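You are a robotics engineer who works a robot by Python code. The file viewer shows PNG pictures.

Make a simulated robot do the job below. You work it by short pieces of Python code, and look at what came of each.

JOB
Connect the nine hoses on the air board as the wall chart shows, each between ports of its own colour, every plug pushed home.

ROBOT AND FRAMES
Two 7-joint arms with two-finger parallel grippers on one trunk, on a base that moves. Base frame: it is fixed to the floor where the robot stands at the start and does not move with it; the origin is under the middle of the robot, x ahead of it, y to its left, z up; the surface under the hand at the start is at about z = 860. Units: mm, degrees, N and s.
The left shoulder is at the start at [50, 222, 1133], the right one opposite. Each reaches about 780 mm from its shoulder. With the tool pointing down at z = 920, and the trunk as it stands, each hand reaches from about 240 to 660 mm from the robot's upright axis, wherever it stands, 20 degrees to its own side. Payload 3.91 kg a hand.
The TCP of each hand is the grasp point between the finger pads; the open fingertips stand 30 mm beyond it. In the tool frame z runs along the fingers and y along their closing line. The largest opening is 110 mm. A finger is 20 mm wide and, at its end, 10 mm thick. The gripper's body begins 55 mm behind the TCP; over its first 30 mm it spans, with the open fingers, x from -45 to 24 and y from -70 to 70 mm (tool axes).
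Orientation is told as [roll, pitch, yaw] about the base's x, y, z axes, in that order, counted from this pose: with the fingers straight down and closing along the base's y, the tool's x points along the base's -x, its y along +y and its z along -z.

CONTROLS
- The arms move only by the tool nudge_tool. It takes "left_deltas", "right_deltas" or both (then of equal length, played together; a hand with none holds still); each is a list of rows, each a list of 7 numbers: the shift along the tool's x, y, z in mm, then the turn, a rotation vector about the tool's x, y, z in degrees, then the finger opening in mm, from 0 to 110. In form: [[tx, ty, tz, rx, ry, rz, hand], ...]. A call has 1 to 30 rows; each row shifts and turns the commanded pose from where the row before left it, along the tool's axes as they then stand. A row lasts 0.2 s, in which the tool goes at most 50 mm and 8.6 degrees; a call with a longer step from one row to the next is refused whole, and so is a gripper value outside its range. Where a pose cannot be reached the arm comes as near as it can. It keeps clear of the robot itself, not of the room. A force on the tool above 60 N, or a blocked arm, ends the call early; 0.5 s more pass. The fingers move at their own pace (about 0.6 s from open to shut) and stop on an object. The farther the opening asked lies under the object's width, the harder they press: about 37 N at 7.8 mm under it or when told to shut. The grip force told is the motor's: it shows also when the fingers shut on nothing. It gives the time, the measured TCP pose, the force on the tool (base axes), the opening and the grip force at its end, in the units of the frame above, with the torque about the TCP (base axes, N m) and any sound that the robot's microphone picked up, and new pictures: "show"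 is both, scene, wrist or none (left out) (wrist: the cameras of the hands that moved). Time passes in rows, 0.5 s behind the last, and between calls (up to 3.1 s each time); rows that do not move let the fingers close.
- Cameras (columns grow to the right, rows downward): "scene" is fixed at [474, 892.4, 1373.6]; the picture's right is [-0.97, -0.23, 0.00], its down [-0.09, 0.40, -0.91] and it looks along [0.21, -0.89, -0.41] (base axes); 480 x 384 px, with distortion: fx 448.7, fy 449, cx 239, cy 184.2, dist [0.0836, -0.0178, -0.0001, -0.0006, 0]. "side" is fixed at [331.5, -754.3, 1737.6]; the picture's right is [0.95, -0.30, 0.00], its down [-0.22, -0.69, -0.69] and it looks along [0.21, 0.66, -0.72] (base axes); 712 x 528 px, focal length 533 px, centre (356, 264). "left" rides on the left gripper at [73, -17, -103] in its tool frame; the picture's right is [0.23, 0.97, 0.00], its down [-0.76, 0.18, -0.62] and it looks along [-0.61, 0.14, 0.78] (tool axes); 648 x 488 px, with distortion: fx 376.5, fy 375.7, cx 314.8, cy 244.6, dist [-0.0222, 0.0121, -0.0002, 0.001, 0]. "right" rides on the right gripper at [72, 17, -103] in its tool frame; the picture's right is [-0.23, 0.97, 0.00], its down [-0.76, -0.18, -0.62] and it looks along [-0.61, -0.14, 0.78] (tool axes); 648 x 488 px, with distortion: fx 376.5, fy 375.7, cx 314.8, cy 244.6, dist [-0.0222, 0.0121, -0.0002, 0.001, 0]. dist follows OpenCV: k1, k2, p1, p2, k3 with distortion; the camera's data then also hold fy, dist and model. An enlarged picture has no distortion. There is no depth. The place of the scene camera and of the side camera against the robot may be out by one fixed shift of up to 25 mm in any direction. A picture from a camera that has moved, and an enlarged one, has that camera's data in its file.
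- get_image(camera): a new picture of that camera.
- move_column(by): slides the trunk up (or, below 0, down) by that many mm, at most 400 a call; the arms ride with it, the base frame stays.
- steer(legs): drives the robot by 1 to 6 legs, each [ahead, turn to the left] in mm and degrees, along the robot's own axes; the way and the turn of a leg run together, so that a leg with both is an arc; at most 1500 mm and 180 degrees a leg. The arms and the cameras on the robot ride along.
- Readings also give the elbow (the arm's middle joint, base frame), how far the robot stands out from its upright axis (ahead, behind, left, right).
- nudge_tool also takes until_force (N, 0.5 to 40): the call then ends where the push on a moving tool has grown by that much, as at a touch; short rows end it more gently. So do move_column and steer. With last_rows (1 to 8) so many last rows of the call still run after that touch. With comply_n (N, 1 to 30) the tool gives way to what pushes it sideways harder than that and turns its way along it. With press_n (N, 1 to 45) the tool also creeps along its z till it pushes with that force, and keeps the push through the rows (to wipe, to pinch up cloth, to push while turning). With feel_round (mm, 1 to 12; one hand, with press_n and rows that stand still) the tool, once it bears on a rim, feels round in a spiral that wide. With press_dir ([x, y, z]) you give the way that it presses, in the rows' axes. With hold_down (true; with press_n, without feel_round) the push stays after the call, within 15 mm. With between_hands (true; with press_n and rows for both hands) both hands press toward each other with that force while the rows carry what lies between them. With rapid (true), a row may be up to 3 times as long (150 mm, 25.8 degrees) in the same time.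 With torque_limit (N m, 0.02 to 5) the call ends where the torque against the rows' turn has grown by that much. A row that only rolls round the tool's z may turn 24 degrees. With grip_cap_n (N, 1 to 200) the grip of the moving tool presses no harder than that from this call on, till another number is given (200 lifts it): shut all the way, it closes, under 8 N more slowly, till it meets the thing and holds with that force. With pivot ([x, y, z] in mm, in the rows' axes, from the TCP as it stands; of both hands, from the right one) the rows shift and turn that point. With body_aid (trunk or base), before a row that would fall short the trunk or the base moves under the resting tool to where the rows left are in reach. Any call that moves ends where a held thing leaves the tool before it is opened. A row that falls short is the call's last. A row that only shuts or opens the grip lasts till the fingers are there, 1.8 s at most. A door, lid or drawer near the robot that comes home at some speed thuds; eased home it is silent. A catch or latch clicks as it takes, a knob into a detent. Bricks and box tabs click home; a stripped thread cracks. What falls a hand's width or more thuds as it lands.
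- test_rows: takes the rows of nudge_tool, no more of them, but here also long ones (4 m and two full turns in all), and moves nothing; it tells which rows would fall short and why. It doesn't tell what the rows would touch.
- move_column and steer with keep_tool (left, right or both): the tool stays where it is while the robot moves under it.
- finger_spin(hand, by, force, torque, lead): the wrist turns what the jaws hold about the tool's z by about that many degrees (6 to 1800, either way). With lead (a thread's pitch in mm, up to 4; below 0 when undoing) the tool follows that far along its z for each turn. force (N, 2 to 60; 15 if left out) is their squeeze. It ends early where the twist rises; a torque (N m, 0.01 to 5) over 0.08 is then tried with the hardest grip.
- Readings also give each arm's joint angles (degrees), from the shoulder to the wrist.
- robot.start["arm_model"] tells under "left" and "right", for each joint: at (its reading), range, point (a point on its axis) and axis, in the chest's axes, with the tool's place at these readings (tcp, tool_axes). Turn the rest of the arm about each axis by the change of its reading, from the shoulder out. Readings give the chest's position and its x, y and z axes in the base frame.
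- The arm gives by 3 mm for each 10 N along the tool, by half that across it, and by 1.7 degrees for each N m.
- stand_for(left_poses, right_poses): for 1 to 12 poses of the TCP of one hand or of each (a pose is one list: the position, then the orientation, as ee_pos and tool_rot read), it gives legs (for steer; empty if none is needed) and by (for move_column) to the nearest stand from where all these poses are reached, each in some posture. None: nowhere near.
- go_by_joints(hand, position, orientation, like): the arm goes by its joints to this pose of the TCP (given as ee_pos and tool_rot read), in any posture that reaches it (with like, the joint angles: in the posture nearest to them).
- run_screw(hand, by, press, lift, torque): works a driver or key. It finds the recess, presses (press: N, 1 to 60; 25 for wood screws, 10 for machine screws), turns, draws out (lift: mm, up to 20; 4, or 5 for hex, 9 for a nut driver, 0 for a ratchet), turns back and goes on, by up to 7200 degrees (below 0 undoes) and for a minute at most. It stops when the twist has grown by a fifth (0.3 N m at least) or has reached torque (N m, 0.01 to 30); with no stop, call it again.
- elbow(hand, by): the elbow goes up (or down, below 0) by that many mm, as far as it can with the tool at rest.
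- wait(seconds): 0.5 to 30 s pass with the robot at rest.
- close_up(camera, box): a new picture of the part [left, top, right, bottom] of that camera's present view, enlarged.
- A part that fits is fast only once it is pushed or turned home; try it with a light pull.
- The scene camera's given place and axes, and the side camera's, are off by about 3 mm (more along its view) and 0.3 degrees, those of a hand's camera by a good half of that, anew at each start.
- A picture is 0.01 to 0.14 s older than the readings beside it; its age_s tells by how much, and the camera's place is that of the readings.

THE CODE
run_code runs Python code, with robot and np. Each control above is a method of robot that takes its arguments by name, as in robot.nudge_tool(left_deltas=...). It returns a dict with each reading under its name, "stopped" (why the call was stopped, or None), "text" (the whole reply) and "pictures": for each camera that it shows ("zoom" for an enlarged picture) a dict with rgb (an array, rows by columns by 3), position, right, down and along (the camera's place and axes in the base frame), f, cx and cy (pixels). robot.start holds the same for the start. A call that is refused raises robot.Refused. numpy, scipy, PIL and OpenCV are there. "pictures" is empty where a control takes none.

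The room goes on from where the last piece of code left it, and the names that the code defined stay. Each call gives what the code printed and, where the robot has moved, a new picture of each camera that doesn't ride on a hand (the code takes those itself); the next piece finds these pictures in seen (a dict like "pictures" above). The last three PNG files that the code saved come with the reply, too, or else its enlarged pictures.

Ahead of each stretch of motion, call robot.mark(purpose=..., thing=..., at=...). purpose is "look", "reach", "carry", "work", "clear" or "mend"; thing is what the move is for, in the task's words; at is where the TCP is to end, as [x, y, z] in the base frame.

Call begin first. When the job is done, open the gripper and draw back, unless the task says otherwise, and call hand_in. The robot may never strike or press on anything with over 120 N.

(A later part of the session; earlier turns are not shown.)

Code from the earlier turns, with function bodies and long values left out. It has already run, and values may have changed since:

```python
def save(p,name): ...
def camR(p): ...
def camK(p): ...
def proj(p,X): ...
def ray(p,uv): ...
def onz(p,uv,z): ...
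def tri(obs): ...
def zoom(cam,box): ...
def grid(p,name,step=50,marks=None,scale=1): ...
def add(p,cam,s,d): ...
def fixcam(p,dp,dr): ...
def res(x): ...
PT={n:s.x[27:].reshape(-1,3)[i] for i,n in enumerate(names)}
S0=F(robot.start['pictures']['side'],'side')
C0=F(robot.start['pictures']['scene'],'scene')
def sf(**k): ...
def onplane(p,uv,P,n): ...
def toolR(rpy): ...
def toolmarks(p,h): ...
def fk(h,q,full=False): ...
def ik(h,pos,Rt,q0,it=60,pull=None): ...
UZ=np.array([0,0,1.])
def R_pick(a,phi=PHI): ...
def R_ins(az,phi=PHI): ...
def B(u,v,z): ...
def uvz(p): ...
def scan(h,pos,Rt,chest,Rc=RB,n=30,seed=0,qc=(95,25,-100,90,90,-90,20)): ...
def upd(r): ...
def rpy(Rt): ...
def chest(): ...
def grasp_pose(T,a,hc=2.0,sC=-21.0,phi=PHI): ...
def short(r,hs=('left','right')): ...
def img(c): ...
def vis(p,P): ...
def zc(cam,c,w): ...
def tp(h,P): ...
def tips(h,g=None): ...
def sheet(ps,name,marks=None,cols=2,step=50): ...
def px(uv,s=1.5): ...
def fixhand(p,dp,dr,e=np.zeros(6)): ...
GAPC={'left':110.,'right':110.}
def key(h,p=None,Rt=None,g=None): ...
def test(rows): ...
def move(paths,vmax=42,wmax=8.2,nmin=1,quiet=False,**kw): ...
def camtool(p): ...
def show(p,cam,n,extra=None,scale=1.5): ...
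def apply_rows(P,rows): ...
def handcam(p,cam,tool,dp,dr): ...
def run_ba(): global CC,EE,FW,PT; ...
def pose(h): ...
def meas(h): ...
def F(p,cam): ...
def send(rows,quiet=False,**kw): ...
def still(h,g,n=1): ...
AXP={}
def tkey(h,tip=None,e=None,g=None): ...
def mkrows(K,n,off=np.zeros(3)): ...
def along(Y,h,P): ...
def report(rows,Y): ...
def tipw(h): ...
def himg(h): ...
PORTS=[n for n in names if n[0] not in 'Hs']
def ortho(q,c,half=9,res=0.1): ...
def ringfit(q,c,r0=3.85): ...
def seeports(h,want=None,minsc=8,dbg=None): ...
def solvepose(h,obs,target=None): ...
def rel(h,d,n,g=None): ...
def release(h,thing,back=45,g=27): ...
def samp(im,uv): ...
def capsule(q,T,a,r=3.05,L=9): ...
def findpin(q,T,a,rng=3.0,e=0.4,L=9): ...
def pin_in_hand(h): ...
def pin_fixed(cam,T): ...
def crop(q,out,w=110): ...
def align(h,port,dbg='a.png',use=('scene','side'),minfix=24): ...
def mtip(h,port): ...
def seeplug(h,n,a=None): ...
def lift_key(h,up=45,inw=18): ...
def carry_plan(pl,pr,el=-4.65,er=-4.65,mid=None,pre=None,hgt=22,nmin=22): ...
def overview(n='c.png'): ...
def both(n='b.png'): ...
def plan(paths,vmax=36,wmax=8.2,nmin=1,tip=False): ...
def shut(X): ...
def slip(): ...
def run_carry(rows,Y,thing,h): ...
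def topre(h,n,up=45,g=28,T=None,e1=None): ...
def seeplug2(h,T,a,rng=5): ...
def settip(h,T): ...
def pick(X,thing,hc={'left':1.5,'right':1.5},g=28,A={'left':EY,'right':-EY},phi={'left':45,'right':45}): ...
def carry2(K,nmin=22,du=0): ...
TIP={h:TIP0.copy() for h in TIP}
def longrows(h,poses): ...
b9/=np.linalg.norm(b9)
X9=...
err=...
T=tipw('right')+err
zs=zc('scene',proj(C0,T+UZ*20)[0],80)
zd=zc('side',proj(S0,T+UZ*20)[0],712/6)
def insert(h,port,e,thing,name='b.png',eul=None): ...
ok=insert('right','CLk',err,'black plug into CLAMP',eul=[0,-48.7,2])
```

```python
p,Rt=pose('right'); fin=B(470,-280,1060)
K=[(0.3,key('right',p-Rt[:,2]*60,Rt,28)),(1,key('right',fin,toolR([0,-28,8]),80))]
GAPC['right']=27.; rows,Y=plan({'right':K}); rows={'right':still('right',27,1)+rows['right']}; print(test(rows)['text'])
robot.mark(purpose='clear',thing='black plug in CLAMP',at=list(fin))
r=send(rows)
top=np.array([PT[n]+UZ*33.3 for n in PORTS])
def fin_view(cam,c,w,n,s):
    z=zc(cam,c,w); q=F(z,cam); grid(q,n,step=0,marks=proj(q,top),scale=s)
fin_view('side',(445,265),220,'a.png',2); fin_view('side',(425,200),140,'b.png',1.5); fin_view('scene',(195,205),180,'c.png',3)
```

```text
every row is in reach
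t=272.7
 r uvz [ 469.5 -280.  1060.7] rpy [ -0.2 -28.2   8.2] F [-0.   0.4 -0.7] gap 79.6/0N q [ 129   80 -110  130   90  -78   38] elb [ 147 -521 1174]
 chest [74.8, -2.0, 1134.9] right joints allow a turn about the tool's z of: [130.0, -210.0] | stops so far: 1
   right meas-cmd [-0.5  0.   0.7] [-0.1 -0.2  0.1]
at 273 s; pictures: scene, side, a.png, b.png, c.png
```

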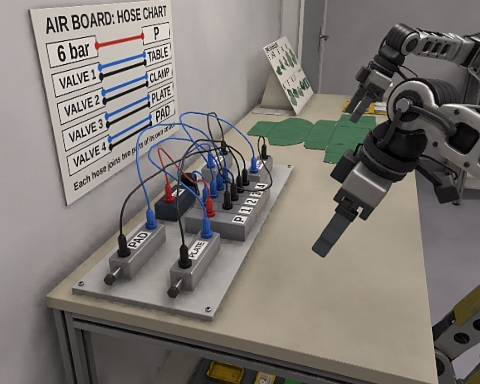

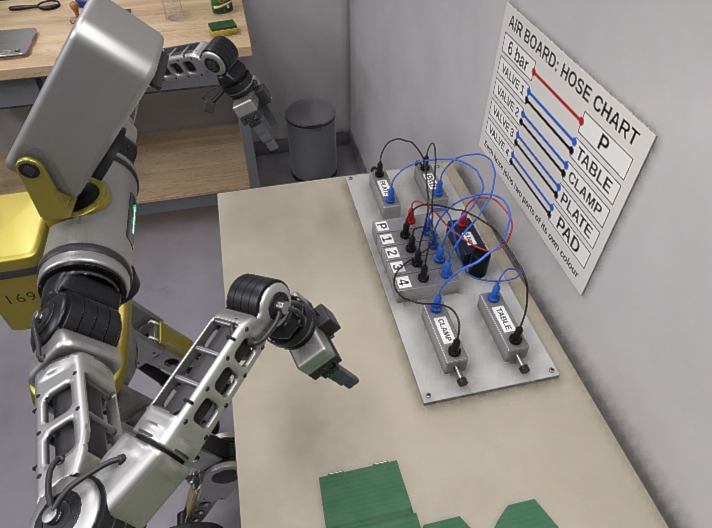

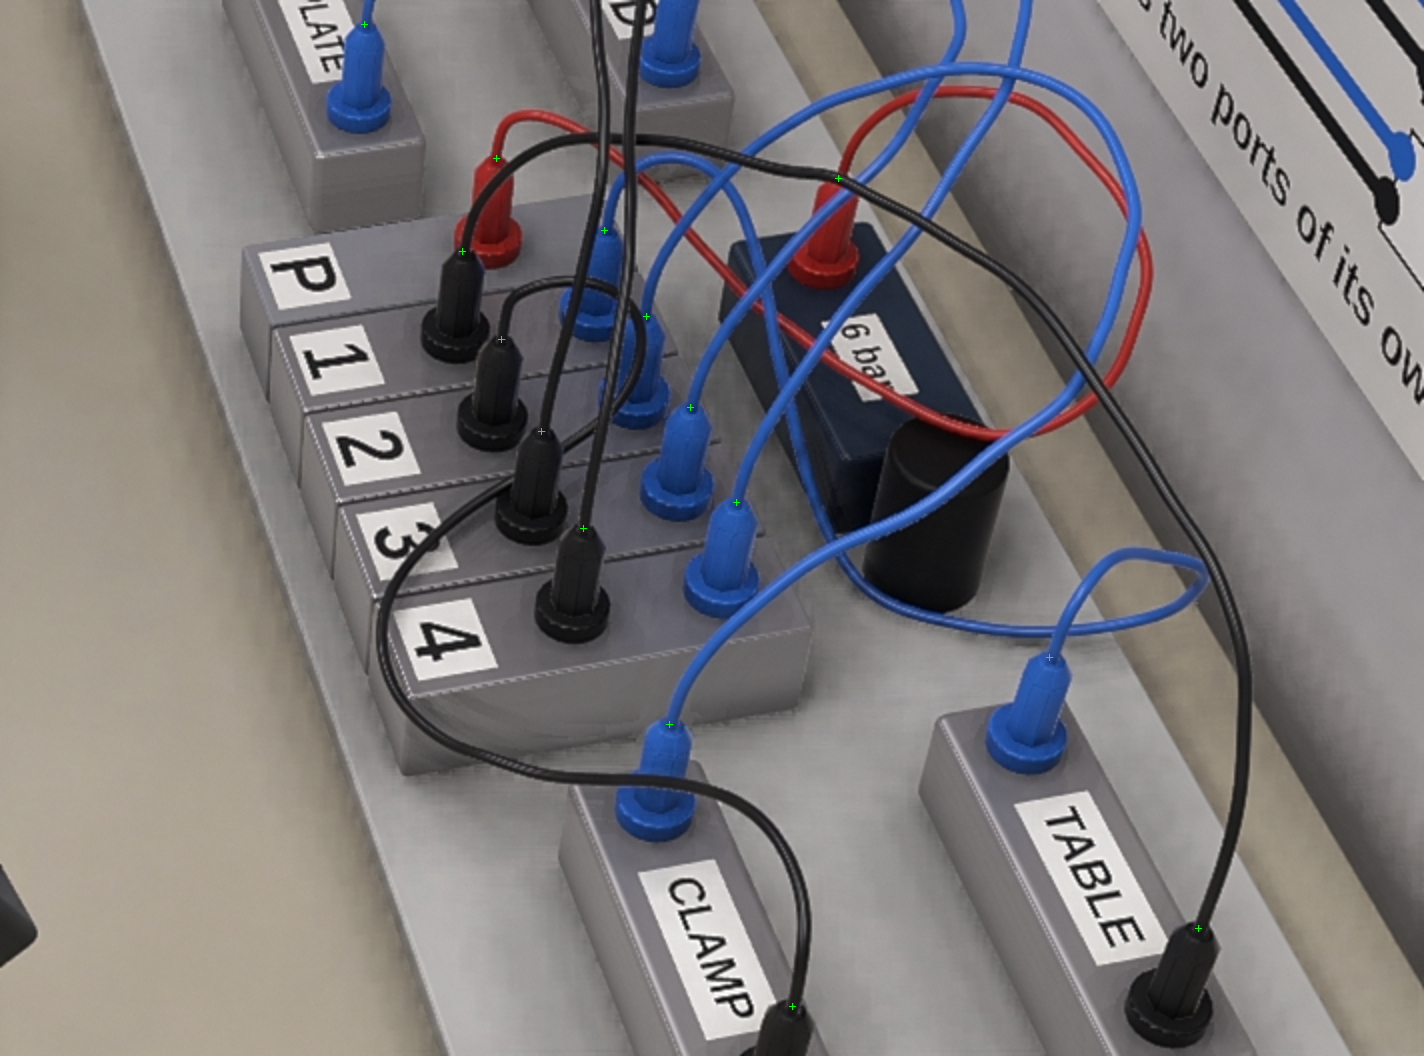

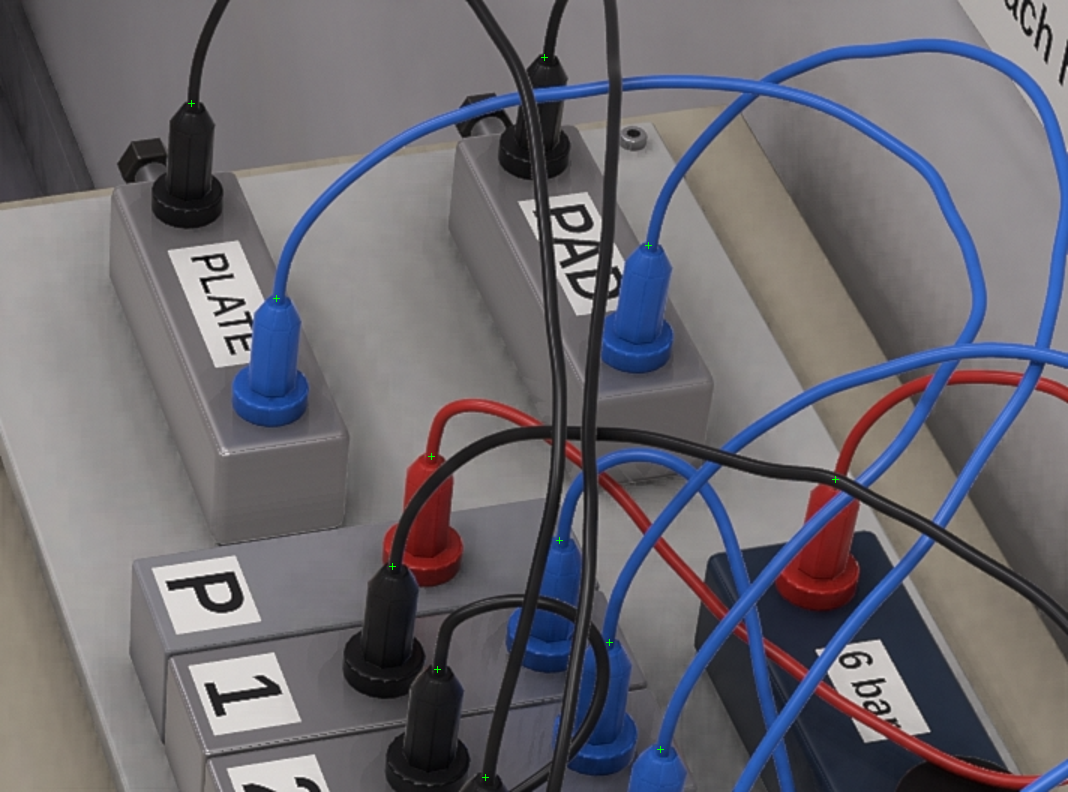

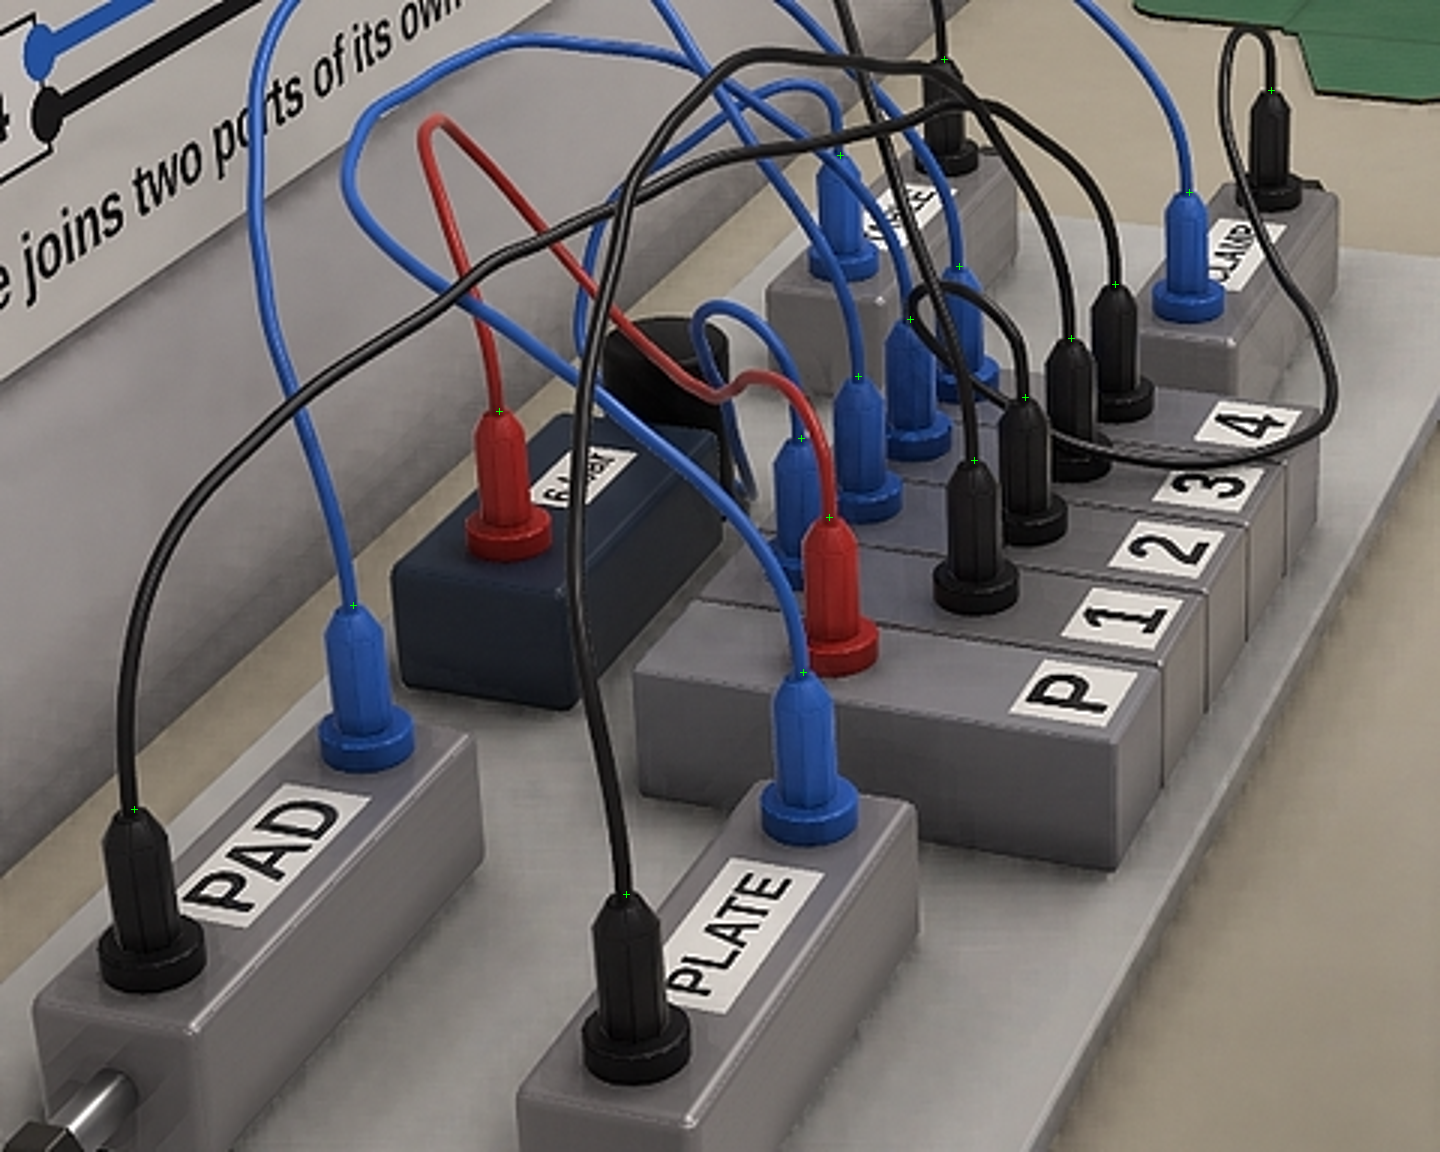

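Request:
hand_in()

```text
Handed in.
```

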